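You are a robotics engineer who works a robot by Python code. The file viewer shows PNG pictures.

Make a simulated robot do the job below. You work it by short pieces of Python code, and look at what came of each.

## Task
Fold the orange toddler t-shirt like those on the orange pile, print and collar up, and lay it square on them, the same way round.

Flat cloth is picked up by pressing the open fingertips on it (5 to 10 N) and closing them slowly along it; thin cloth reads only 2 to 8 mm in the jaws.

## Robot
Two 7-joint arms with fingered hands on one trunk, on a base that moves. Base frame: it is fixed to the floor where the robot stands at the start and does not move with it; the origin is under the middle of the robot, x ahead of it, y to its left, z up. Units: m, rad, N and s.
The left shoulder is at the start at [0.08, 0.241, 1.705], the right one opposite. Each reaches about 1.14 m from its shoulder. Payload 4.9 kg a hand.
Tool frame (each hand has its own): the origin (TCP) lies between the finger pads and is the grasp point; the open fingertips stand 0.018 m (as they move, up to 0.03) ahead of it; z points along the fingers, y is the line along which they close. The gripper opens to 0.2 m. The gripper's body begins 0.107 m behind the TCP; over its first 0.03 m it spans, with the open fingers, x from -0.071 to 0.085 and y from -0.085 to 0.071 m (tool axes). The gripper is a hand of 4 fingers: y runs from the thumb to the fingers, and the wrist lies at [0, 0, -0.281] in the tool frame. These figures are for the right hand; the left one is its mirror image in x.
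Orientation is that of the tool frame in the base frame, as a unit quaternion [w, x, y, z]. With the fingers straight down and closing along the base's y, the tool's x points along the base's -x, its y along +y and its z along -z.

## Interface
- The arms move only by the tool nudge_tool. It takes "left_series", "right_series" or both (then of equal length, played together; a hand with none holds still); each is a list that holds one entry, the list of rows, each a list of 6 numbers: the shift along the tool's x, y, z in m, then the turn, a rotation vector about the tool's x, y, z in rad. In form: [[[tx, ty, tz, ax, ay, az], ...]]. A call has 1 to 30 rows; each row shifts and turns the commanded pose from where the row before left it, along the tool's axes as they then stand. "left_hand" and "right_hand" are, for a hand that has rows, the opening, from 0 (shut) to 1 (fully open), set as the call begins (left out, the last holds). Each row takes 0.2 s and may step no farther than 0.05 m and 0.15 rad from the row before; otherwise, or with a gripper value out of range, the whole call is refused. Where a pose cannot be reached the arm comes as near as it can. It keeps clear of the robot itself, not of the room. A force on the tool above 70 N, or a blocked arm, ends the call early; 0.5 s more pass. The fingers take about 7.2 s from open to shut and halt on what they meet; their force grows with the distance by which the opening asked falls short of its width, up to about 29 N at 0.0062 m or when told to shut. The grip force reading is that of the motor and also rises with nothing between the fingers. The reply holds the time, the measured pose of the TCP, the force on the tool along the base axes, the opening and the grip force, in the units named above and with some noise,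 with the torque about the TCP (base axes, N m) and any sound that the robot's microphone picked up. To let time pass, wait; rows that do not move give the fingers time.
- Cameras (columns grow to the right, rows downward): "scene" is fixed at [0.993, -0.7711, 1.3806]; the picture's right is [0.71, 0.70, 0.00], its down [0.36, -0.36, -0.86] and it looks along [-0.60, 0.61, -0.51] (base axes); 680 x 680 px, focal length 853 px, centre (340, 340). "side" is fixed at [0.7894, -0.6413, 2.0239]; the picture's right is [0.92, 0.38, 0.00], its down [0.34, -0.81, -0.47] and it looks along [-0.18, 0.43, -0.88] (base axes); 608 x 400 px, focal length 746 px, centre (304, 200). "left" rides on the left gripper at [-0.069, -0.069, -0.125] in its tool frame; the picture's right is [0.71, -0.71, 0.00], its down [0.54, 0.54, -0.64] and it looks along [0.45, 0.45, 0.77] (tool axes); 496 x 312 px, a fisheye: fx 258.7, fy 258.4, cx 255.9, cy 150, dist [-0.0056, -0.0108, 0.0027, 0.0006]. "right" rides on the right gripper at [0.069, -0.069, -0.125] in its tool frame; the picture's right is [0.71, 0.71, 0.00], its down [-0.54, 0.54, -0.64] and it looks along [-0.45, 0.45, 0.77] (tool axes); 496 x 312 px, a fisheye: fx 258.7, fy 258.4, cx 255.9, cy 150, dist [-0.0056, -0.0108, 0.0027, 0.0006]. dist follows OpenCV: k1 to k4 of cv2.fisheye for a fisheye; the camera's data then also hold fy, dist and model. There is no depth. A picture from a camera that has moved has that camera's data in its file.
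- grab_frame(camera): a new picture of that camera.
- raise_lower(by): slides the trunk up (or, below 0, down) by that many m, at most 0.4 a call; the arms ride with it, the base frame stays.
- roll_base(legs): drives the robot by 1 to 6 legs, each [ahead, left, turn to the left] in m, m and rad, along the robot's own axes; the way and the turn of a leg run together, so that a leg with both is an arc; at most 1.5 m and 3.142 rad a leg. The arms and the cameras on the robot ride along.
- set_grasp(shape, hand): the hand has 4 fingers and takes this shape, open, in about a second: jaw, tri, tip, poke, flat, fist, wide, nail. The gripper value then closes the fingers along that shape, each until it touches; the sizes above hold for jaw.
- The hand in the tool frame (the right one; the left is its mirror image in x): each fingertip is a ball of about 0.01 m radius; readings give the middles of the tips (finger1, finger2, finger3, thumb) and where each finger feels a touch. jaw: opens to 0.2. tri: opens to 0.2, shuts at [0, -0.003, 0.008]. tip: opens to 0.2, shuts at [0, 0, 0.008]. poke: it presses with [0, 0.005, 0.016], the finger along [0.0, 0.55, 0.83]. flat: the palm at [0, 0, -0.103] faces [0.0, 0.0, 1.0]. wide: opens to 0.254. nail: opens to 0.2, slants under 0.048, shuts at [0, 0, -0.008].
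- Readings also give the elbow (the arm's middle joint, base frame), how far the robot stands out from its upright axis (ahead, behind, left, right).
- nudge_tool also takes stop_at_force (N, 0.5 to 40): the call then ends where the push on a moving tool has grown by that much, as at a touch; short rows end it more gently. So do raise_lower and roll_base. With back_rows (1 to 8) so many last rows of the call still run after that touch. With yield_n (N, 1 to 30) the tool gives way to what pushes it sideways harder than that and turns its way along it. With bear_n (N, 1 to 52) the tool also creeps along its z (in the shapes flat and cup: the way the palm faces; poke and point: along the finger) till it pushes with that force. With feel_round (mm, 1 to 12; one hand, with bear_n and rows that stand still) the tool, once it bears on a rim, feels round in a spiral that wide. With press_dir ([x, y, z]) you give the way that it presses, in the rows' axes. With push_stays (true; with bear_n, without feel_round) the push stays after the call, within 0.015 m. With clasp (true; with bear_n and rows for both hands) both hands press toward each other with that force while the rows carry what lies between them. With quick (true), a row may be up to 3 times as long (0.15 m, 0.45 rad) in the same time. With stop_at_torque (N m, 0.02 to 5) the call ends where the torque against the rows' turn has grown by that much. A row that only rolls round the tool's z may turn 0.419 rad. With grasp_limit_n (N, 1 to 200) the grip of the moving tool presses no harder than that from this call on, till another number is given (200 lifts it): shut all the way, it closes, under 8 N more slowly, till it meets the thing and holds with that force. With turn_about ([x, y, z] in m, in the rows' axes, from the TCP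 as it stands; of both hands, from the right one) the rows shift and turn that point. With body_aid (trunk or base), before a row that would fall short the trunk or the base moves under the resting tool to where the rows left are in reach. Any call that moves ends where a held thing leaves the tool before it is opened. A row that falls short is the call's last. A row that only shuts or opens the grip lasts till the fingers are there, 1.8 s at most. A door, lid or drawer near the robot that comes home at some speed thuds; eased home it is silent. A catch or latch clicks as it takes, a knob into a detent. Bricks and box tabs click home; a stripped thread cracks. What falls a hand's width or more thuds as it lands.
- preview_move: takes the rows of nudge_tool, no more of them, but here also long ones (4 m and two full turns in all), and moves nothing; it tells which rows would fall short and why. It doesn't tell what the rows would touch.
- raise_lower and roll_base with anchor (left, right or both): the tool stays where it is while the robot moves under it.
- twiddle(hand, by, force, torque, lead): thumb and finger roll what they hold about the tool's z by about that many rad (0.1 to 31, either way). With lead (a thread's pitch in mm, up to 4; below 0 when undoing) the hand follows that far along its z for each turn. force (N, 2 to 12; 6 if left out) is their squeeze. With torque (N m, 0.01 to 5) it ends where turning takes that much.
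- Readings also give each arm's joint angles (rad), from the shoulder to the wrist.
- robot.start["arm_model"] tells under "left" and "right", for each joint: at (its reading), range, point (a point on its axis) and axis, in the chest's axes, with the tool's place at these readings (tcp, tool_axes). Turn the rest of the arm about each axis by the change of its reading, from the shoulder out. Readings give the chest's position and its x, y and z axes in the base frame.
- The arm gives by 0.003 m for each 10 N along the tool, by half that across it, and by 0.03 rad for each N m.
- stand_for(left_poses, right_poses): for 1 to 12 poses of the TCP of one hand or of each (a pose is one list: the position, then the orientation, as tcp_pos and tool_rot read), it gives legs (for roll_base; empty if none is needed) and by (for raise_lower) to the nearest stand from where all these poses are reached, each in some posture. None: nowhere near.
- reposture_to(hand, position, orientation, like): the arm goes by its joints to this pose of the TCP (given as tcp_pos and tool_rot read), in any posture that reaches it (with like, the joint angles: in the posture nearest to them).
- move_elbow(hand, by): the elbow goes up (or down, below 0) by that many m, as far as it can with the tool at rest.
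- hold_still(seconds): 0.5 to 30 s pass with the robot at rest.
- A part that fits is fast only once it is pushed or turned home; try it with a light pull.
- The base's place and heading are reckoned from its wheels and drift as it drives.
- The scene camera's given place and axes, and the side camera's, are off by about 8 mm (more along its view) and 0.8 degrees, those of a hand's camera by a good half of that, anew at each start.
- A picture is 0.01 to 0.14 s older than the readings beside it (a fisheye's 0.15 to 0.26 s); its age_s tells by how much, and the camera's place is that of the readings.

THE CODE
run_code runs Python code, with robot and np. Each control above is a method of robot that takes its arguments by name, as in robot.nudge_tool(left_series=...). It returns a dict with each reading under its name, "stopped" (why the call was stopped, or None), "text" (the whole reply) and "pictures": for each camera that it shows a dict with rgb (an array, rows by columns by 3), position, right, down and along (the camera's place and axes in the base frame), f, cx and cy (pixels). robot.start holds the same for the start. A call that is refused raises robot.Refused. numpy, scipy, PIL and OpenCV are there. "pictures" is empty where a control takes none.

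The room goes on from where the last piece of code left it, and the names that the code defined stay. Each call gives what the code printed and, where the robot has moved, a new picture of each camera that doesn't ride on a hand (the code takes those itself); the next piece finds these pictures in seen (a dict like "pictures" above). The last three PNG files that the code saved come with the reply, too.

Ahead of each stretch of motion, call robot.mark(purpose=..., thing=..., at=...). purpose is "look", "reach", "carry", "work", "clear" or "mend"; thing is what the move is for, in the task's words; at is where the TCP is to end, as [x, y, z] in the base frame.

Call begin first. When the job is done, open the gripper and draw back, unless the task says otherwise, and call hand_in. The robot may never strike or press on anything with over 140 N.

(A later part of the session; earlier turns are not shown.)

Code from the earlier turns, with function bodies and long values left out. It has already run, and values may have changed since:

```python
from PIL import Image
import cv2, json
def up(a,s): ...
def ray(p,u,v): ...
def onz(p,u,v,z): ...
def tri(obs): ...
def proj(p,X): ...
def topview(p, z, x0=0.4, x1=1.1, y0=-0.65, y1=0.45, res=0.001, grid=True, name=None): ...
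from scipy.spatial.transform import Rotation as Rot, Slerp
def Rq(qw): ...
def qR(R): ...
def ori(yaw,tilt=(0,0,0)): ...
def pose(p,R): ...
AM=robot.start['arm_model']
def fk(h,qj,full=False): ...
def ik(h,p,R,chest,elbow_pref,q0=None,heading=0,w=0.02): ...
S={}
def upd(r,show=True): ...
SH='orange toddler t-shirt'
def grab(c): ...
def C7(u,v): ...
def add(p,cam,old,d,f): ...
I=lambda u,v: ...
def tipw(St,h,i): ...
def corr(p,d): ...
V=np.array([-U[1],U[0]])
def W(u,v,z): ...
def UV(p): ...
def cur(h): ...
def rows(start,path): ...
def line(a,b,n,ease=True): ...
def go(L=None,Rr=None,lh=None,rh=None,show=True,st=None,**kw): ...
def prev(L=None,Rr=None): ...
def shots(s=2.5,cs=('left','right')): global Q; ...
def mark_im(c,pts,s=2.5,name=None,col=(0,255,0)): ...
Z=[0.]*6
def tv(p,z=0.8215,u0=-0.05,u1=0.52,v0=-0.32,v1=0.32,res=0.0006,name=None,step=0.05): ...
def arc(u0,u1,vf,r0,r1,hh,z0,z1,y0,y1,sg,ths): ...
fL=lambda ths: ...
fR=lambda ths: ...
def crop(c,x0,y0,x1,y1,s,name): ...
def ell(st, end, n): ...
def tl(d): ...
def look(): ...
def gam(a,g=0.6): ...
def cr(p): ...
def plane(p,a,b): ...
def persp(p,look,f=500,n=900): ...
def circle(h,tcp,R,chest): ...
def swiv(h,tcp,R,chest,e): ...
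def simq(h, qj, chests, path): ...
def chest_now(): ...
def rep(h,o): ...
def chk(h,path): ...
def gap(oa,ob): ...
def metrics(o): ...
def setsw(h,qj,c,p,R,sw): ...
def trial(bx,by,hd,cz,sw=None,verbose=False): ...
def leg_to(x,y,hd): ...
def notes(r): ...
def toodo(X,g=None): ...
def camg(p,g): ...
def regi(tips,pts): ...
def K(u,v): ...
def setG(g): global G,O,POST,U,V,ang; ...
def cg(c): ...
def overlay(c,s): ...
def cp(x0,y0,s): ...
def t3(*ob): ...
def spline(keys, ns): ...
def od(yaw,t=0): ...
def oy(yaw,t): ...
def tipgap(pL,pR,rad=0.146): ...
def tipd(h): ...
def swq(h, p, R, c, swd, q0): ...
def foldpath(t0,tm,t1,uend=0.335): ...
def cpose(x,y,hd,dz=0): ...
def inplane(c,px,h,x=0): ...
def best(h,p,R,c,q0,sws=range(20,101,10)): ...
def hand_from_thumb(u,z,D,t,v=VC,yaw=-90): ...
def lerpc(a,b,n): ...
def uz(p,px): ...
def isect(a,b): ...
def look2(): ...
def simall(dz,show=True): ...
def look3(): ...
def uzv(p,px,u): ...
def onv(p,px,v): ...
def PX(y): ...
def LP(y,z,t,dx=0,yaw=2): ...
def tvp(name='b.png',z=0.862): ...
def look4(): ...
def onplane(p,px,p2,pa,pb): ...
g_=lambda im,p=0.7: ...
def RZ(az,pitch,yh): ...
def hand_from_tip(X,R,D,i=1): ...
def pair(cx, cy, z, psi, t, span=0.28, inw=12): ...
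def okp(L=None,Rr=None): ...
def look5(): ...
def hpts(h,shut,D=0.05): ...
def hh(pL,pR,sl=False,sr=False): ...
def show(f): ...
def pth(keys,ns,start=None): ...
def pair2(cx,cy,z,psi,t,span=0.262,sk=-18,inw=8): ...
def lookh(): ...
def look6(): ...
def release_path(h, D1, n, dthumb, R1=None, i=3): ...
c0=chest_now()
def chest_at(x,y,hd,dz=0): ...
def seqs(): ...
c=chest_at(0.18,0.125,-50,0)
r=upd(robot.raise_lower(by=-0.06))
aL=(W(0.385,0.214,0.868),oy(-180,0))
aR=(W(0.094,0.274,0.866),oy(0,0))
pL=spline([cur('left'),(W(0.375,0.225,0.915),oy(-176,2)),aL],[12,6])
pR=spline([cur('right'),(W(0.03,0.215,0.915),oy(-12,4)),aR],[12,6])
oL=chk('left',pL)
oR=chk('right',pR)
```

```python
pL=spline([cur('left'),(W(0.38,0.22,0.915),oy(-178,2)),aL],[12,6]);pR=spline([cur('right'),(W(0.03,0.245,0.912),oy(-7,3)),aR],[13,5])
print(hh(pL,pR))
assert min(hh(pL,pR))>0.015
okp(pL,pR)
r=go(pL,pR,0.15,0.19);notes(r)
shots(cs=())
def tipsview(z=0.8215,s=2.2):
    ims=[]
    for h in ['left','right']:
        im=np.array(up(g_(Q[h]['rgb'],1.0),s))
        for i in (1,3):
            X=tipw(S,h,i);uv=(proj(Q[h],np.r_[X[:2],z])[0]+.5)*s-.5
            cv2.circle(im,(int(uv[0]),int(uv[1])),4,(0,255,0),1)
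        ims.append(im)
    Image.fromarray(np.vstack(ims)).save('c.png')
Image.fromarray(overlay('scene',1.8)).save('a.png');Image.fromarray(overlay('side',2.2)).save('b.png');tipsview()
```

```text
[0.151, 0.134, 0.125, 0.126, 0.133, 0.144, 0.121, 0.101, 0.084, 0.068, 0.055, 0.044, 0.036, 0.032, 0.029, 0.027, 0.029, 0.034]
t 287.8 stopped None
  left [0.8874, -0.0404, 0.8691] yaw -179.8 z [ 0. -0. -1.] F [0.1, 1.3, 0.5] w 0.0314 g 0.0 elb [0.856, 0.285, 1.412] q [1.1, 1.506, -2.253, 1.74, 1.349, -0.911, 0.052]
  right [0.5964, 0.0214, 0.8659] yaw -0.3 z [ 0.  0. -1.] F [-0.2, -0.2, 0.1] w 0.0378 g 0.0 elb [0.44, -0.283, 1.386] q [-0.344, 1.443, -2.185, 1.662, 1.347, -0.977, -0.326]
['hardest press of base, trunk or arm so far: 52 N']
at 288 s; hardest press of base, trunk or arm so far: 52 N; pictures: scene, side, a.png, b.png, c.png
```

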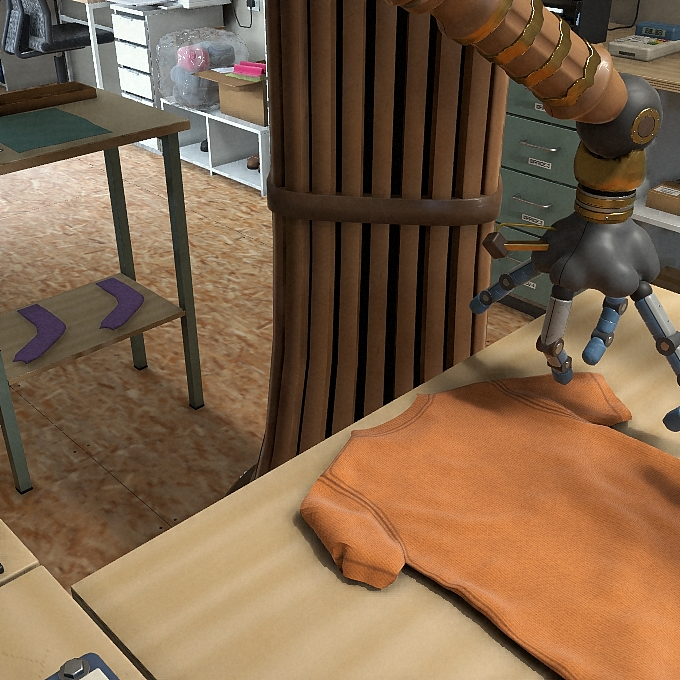

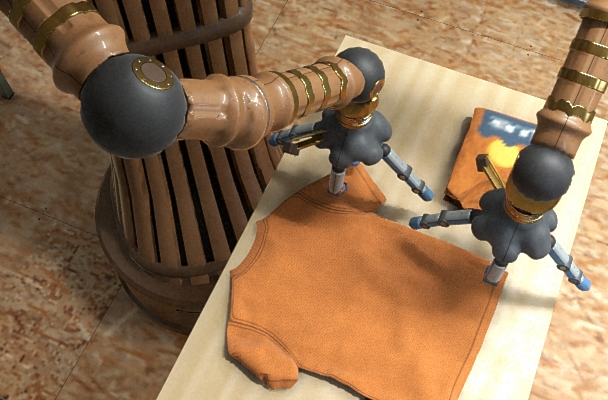

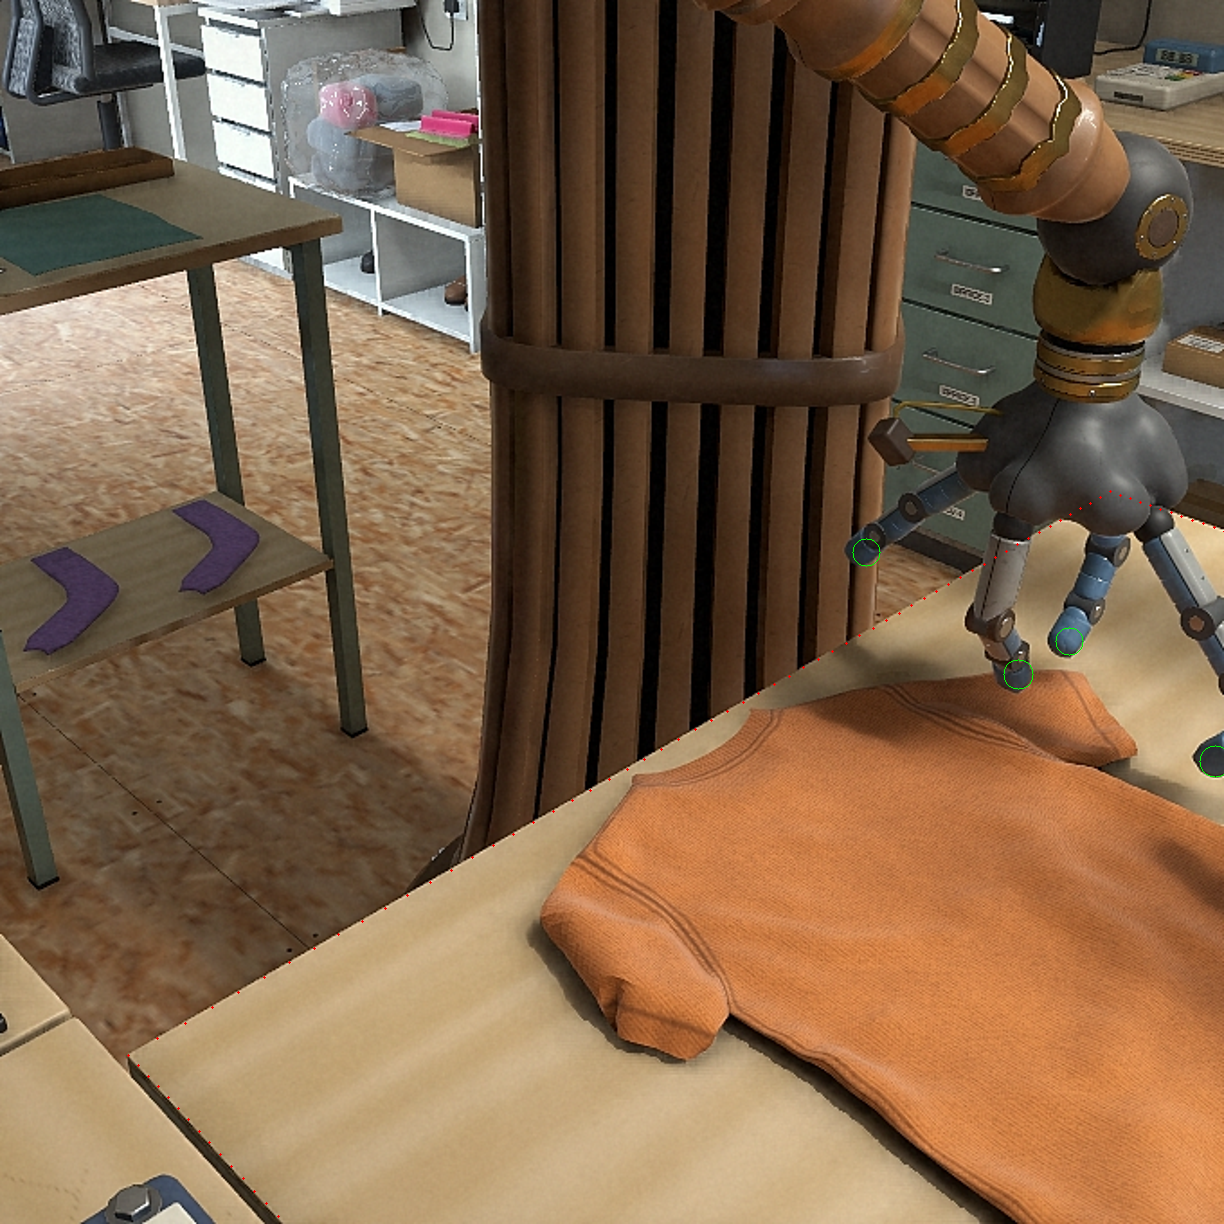

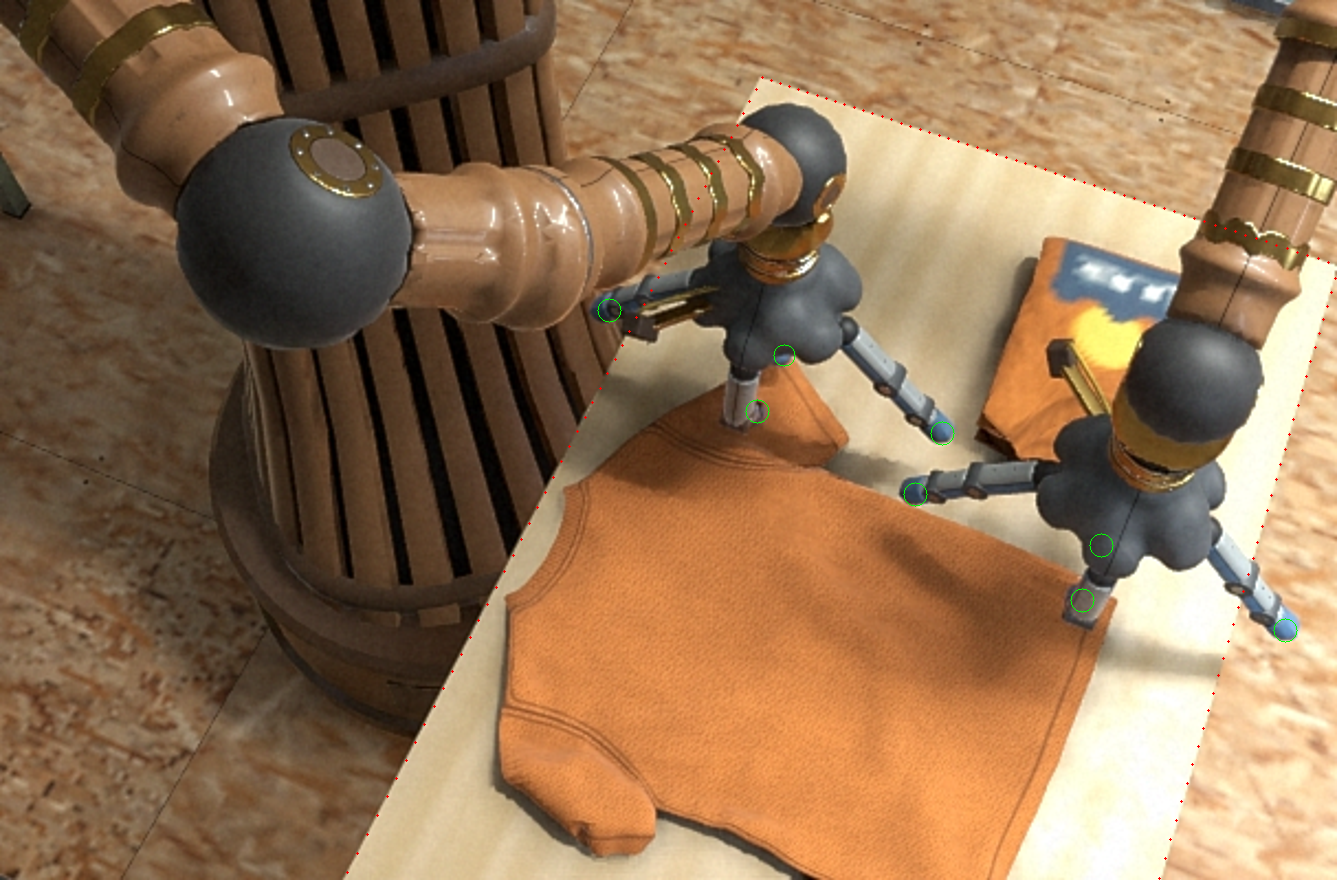

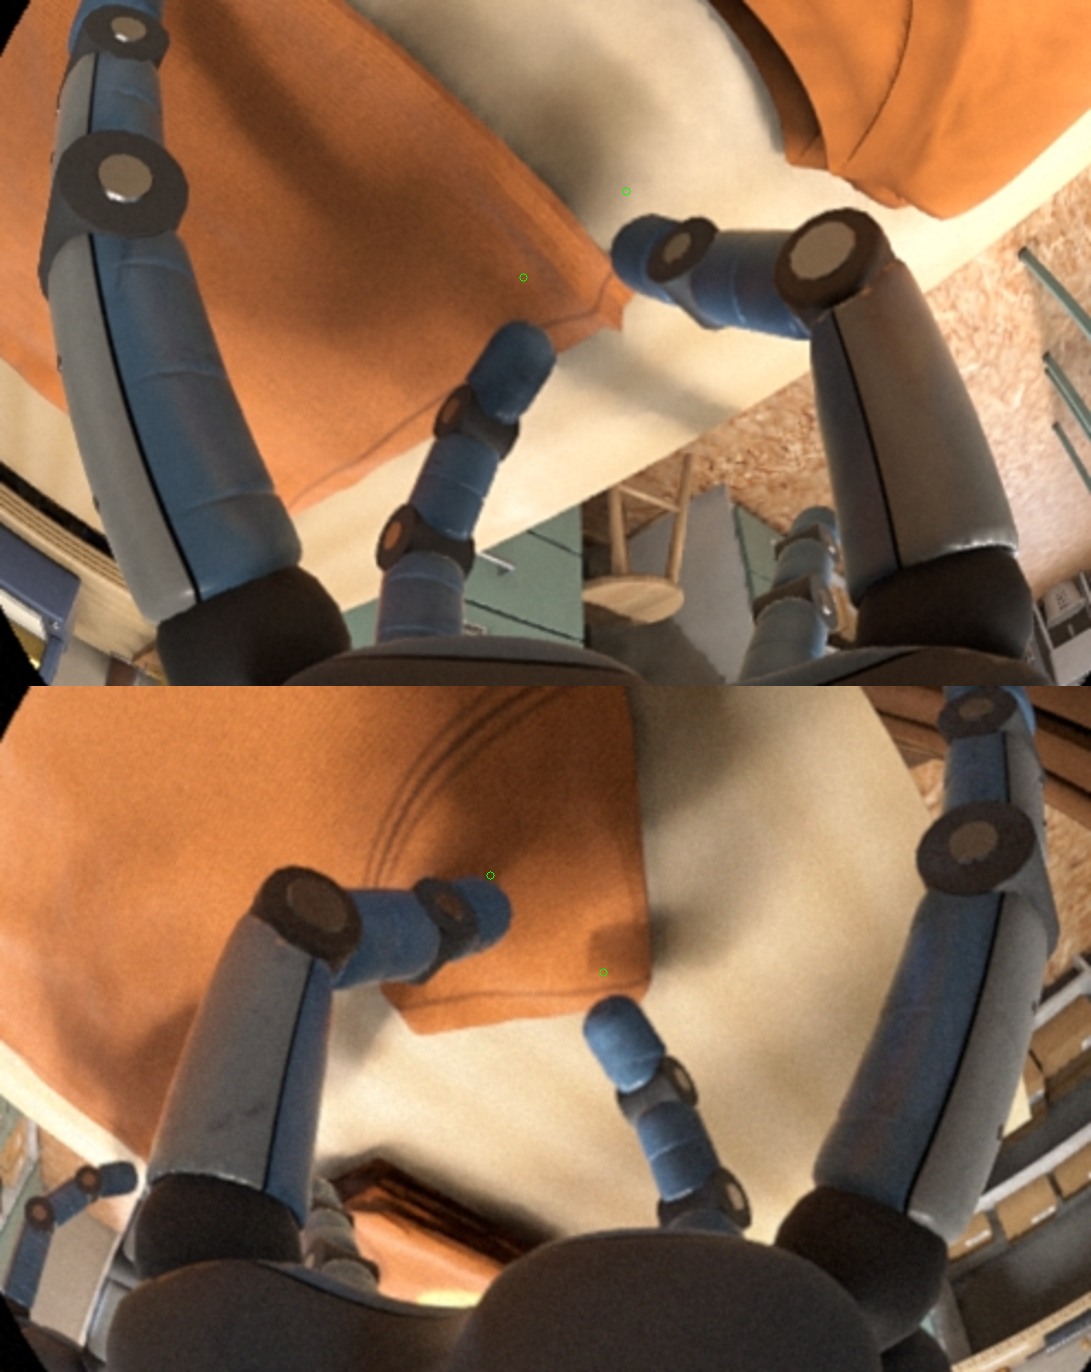

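```python
a=(W(0.385,0.211,0.847),oy(-180,2));b=(W(0.095,0.274,0.848),oy(0,0))
r=go(line(cur('left'),a,3,False)+[a]*9,line(cur('right'),b,3,False)+[b]*9,bear_n=7.5)
robot.mark(purpose='work',thing=SH,at=W(0.095,0.254,0.84).tolist())
r=upd(robot.nudge_tool(left_series=[[[0,0.0026,0,0,0,0]]*6+[Z]*4],right_series=[[[0,-0.0026,0,0,0,0]]*7+[Z]*3],left_hand=0,right_hand=0,bear_n=7.5));notes(r)
print(tipd('left'),tipd('right'),UV(S['left_tcp_pos']),UV(S['right_tcp_pos']))
def look7():
    shots(cs=())
    tv(Q['side'],u0=-0.08,u1=0.46,v0=-0.17,v1=0.38,res=0.00055,name='a.png')
    crop('scene',260,300,680,680,2.8,'b.png')
    Image.fromarray(np.vstack([np.array(up(g_(Q[c]['rgb'],0.9),2.2)) for c in('left','right')])).save('c.png')
look7()
```

```text
t 290.6 stopped None
  left [0.8878, -0.043, 0.8395] yaw 179.7 z [-0.   -0.03 -1.  ] F [-1.5, 1.7, 5.9] w 0.0304 g 0.0 elb [0.852, 0.285, 1.386] q [1.1, 1.449, -2.267, 1.688, 1.316, -0.878, 0.024]
  right [0.5975, 0.0206, 0.8403] yaw 0.1 z [ 0.  0. -1.] F [-1.4, -1.1, 6.4] w 0.039 g 0.1 elb [0.439, -0.277, 1.366] q [-0.354, 1.398, -2.196, 1.607, 1.326, -0.965, -0.356]
t 293.1 stopped None
  left [0.8879, -0.058, 0.8411] yaw 179.7 z [-0.   -0.03 -1.  ] F [-1.6, 2.4, 5.6] w 0.0 g 28.9 elb [0.853, 0.273, 1.383] q [1.073, 1.442, -2.25, 1.669, 1.325, -0.892, 0.03]
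  right [0.5978, 0.0036, 0.842] yaw 0.1 z [ 0.    0.01 -1.  ] F [1.3, 3.4, 6.6] w 0.0 g 29.4 elb [0.432, -0.292, 1.368] q [-0.318, 1.401, -2.199, 1.621, 1.325, -0.958, -0.379]
['left_touch: [-, -, -, [-0.0013, -0.0122, 0.0214]]', 'hardest press of base, trunk or arm so far: 52 N']
0.0185 0.0187 [0.3852 0.1957] [0.095  0.2567]
at 293 s; hardest press of base, trunk or arm so far: 52 N; pictures: scene, side, a.png, b.png, c.png
```

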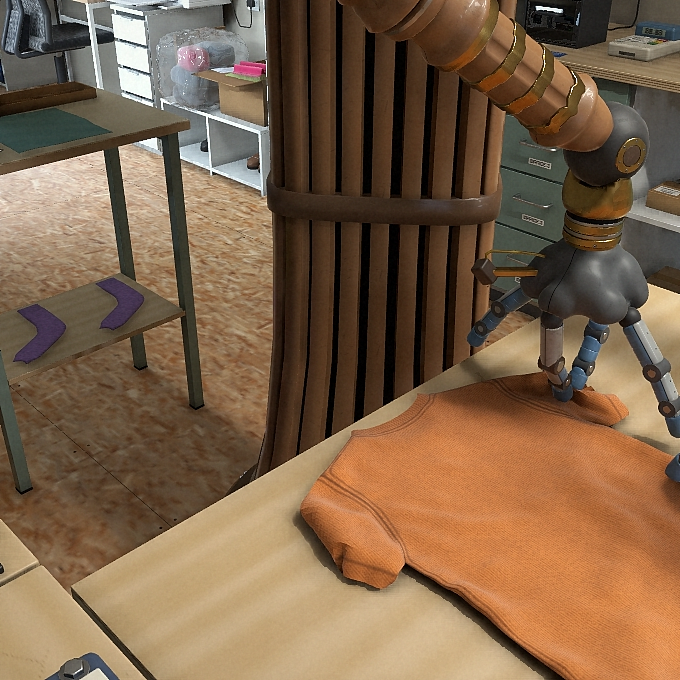

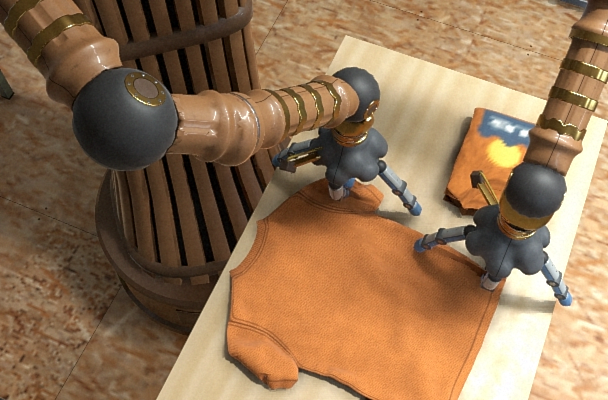

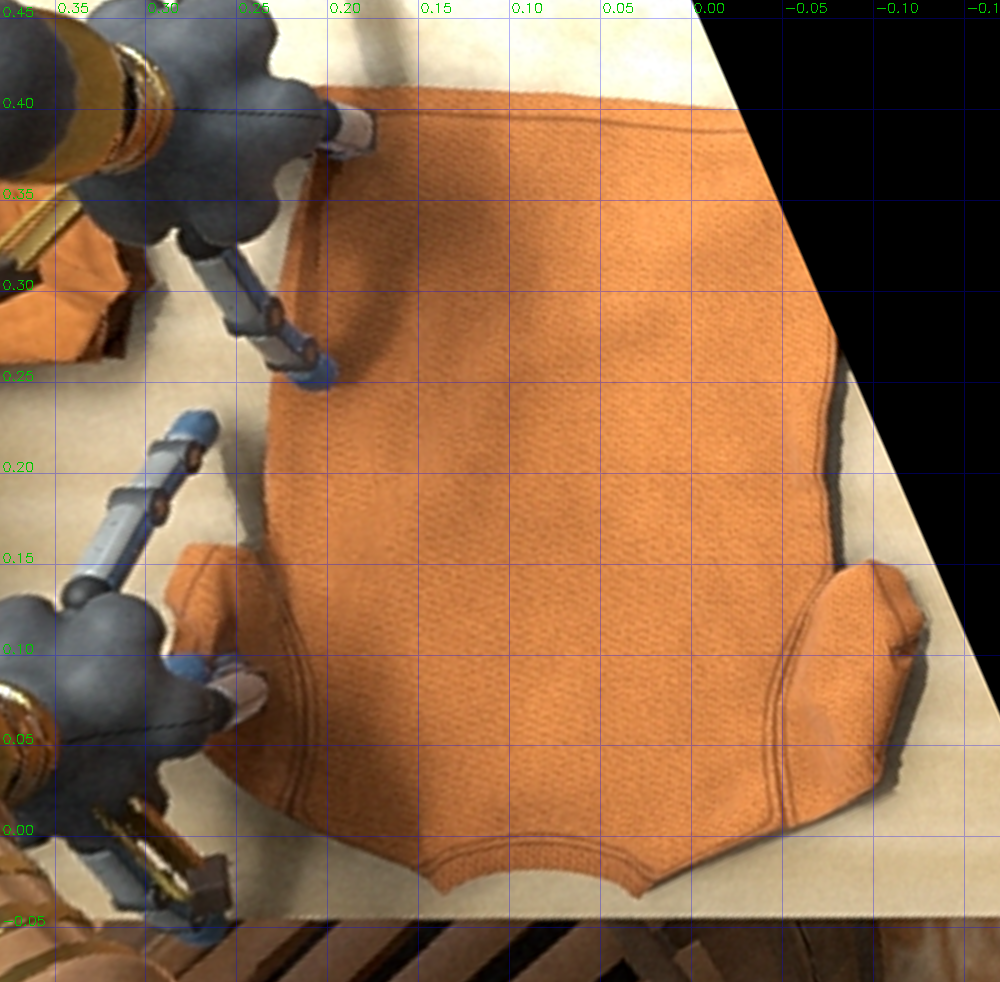

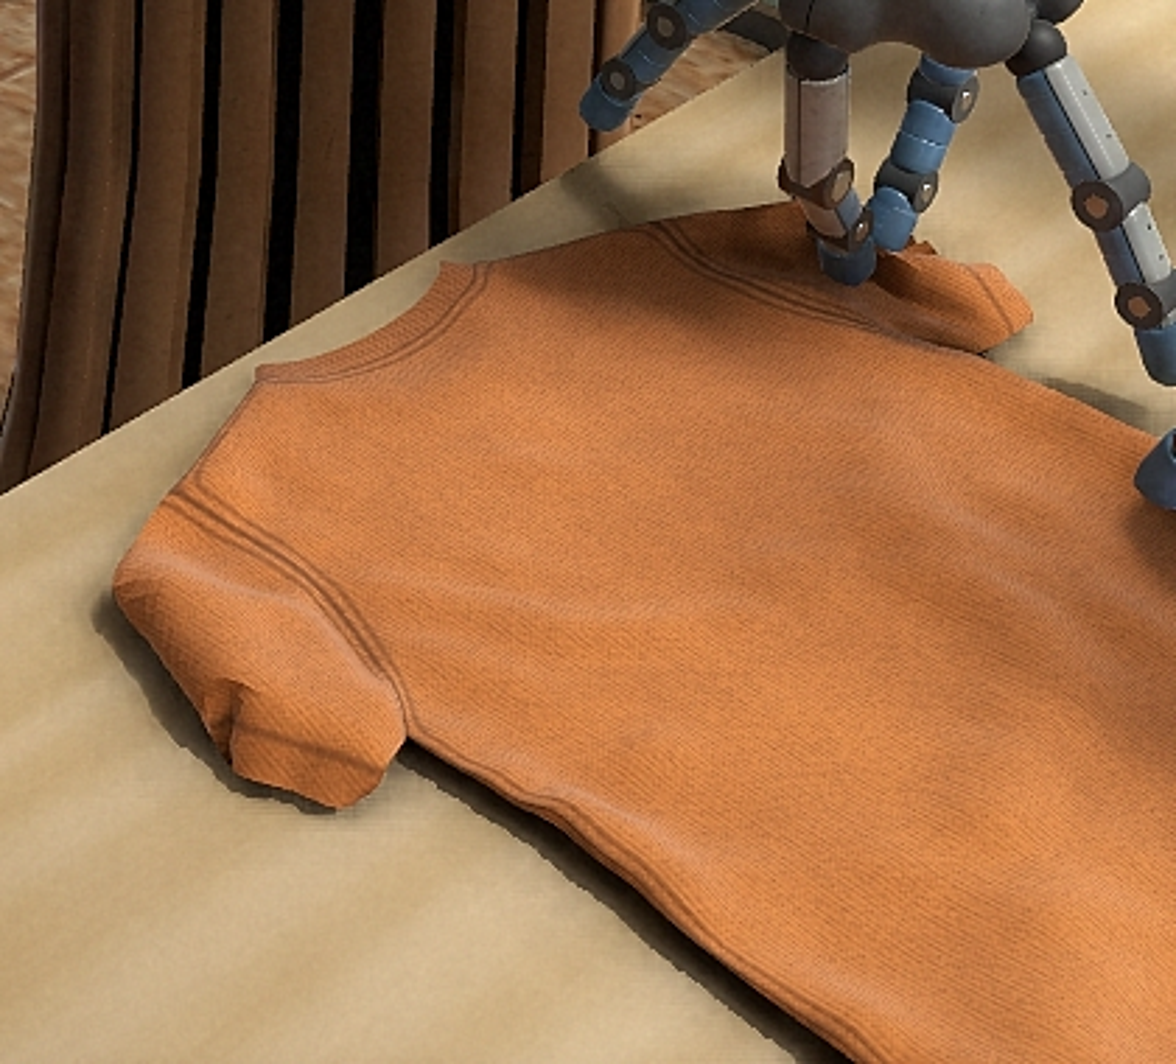

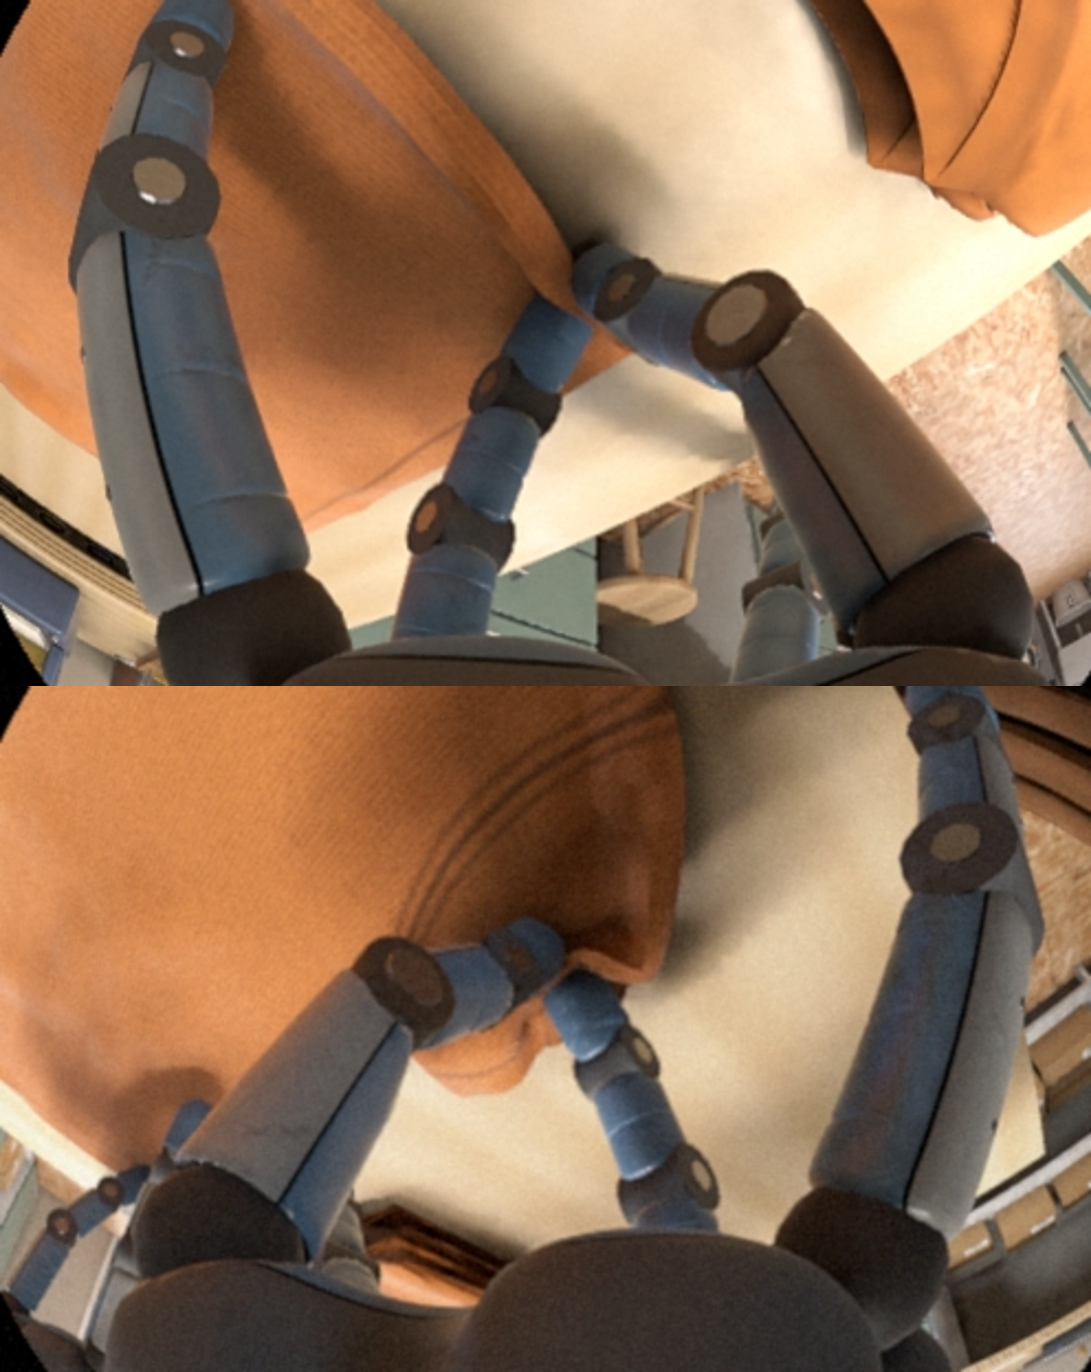

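```python
ns=[6,6,6,6]
kL=[(W(0.3845,0.178,0.863),oy(-180,-6)),(W(0.3825,0.146,0.875),oy(-180,-19)),(W(0.381,0.117,0.869),oy(-180,-31)),(W(0.380,0.100,0.857),oy(-180,-41))]
kR=[(W(0.094,0.226,0.893),oy(0,7)),(W(0.090,0.160,0.917),oy(0,20)),(W(0.087,0.100,0.897),oy(0,32)),(W(0.085,0.065,0.860),oy(0,42))]
pL=spline([cur('left')]+kL,ns);pR=spline([cur('right')]+kR,ns)
a=chk('left',pL);b=chk('right',pR);print(gap(a,b),min(hh(pL,pR,True,True)));okp(pL,pR)
robot.mark(purpose='work',thing=SH,at=kR[-1][0].tolist())
r=go(pL[:22],pR[:22]);notes(r);print(tipd('left'),tipd('right'));look7()
```

```text
left end q [ 0.32  1.27 -2.23  0.76  1.69 -1.61 -0.2 ] elbow [ 0.76  -0.025  1.313] post 0.535 min y -0.025 min z 1.313 |j6| 1.61 j4 0.76..1.66 j1 0.32..1.06 j3 2.25 j7 0.20 err 0.000
right end q [ 0.33  1.13 -1.96  1.32  2.03 -1.05 -1.69] elbow [ 0.227 -0.441  1.263] post 0.219 min y -0.456 min z 1.263 |j6| 1.05 j4 1.32..1.74 j1 -0.31..0.33 j3 2.20 j7 1.69 err 0.000
0.287 0.043
t 298.0 stopped None
  left [0.8815, -0.1499, 0.8596] yaw 179.5 z [ 0.01  0.61 -0.79] F [-2.4, -0.6, -1.0] w 0.0 g 28.9 elb [0.786, 0.008, 1.329] q [0.44, 1.311, -2.176, 0.951, 1.609, -1.578, -0.119]
  right [0.5879, -0.1805, 0.8735] yaw -0.4 z [-0.    0.62 -0.78] F [1.1, 0.6, 0.4] w 0.0 g 28.9 elb [0.229, -0.455, 1.285] q [0.318, 1.19, -1.986, 1.426, 1.967, -0.991, -1.555]
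['hardest press of base, trunk or arm so far: 52 N']
0.0185 0.0193
at 298 s; hardest press of base, trunk or arm so far: 52 N; pictures: scene, side, a.png, b.png, c.png
```

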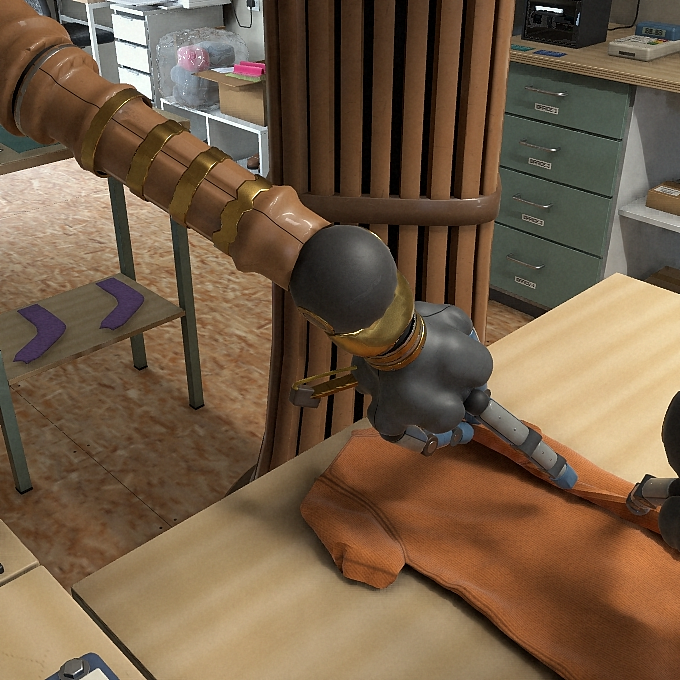

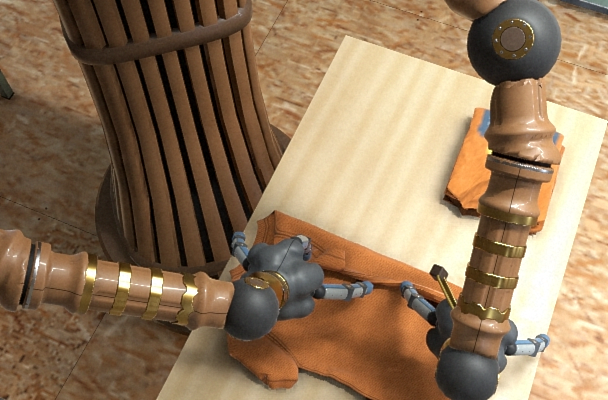

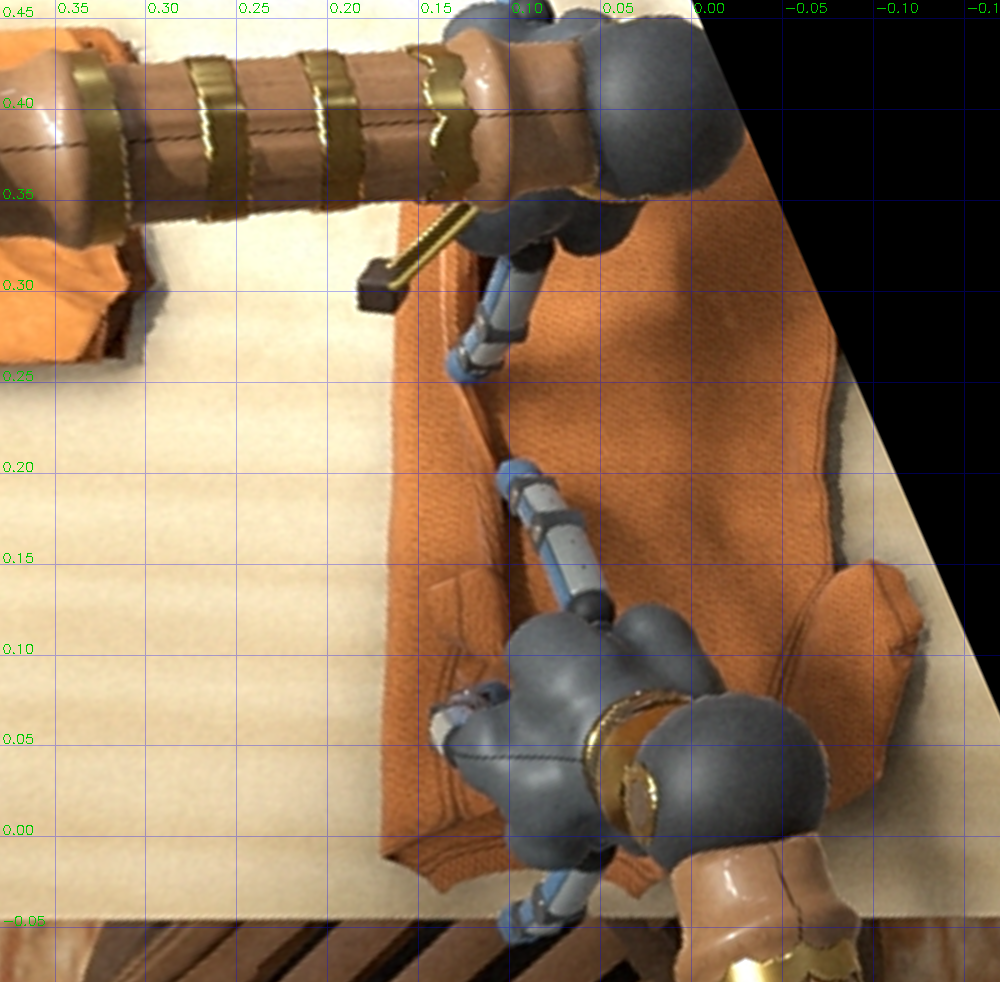

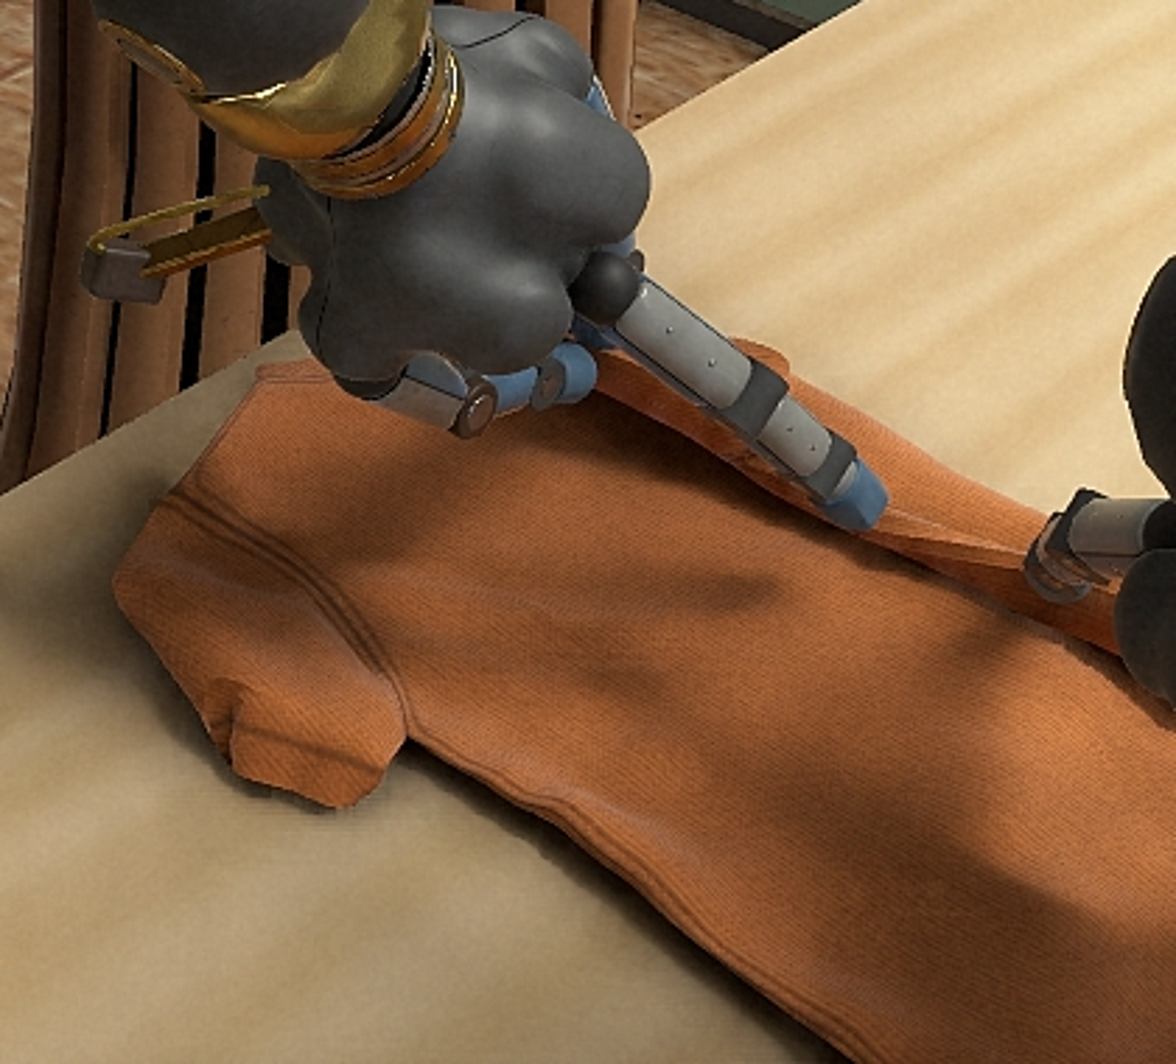

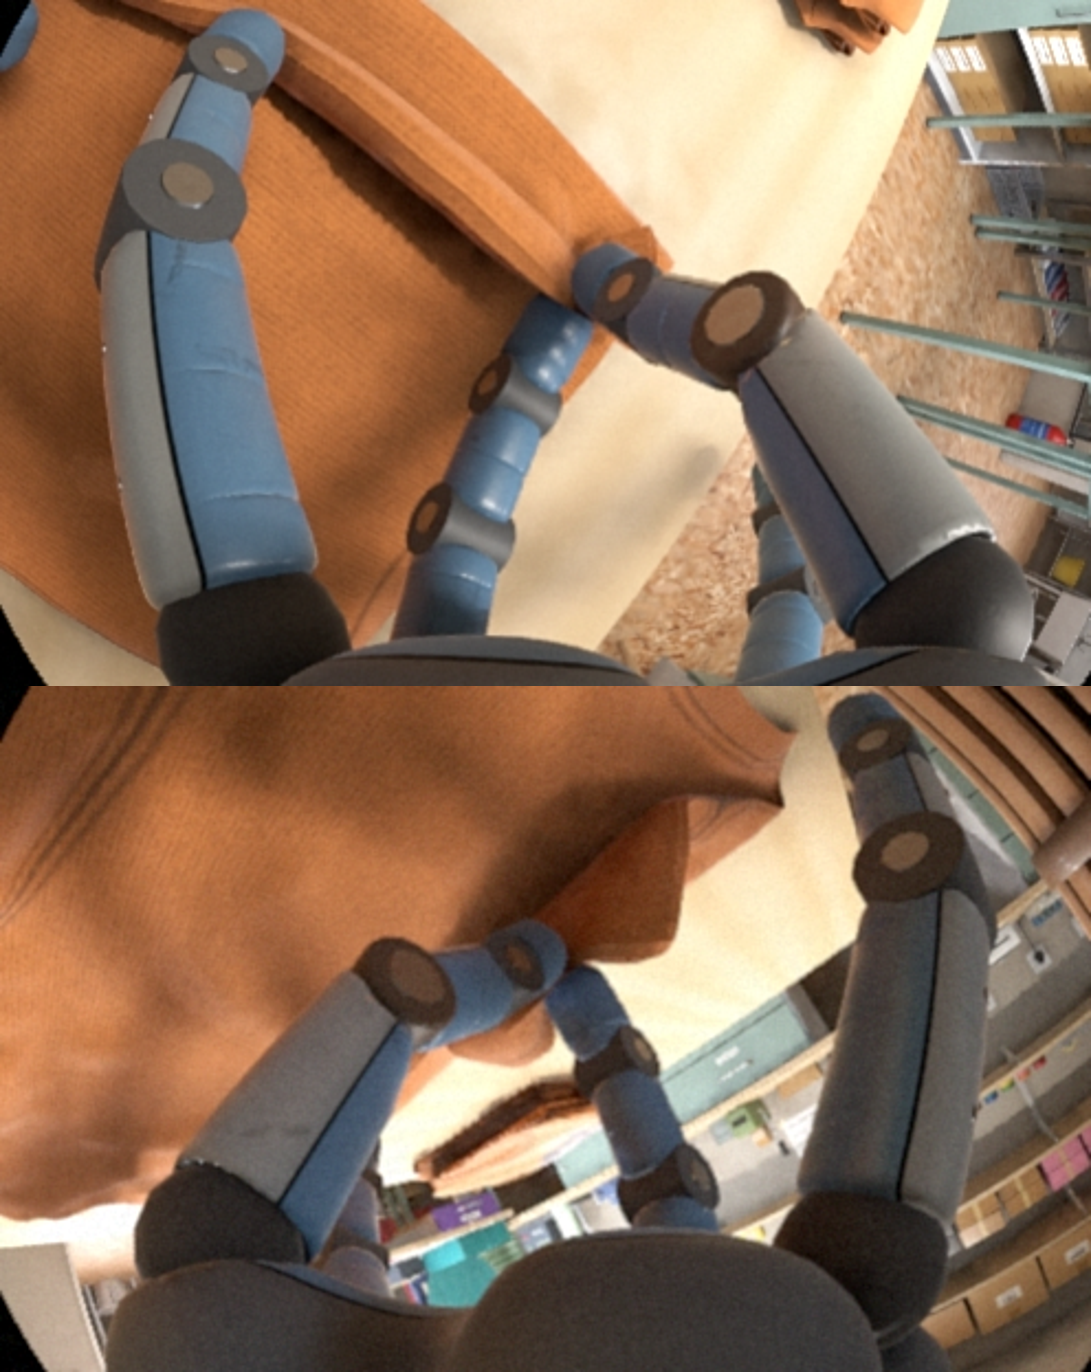

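```python
eL=(W(0.379,0.088,0.854),oy(-180,-40));eR=(W(0.085,0.061,0.856),oy(0,42))
pL=line(cur('left'),eL,4,False);pR=line(cur('right'),eR,4,False)
okp(pL,pR);r=go(pL,pR,show=False);notes(r)
def open_path(h,i,D1,n,dX,R1):
    X=tipw(S,h,i);R=cur(h)[1];D0=tipd(h);sl=Slerp([0,1],Rot.concatenate([R,R1]));out=[]
    for k in range(1,n+1):
        t=k/n;out.append(hand_from_tip(X+np.array(dX)*t,sl(t),min(D0+0.0056*k,D1),i))
    return out
pL=open_path('left',3,0.058,7,np.r_[V*0.002,-0.002],oy(-180,-6));pR=open_path('right',1,0.058,7,np.r_[V*0.004,-0.002],oy(0,6))
print([round(float((p+R.apply([0,min(0.0185+0.0056*(k+1),0.058)/2,0.008]))[2]-0.01),4) for k,(p,R) in enumerate(pL)],min(hh(pL,pR)))
okp(pL,pR)
robot.mark(purpose='work',thing=SH,at=pR[-1][0].tolist())
r=go(pL,pR,0.19,0.19);notes(r);look7()
def tips(): 
    for h in('left','right'): print(h,tipd(h),[(UV(tipw(S,h,i)).tolist(),round(float(tipw(S,h,i)[2]-0.01),4)) for i in(1,3)])
tips()
```

```text
['hardest press of base, trunk or arm so far: 52 N']
[0.8279, 0.8265, 0.826, 0.8265, 0.828, 0.8305, 0.834] -0.003
t 302.2 stopped None
  left [0.8813, -0.1781, 0.8546] yaw 179.9 z [ 0.    0.1  -0.99] F [-1.4, 2.2, 0.1] w 0.0384 g 0.1 elb [0.845, 0.143, 1.363] q [0.784, 1.386, -2.119, 1.419, 1.443, -1.11, 0.03]
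  right [0.5874, -0.2012, 0.8596] yaw -0.1 z [ 0.01  0.11 -0.99] F [0.0, -0.8, -0.3] w 0.0387 g 0.1 elb [0.322, -0.433, 1.393] q [0.089, 1.463, -2.225, 1.656, 1.463, -0.853, -0.836]
['hardest press of base, trunk or arm so far: 52 N']
left 0.0583 [([0.3798, 0.0473], 0.8336), ([0.3787, 0.1053], 0.8399)]
right 0.0573 [([0.0848, 0.0814], 0.8447), ([0.0856, 0.0245], 0.8383)]
at 302 s; hardest press of base, trunk or arm so far: 52 N; pictures: scene, side, a.png, b.png, c.png
```

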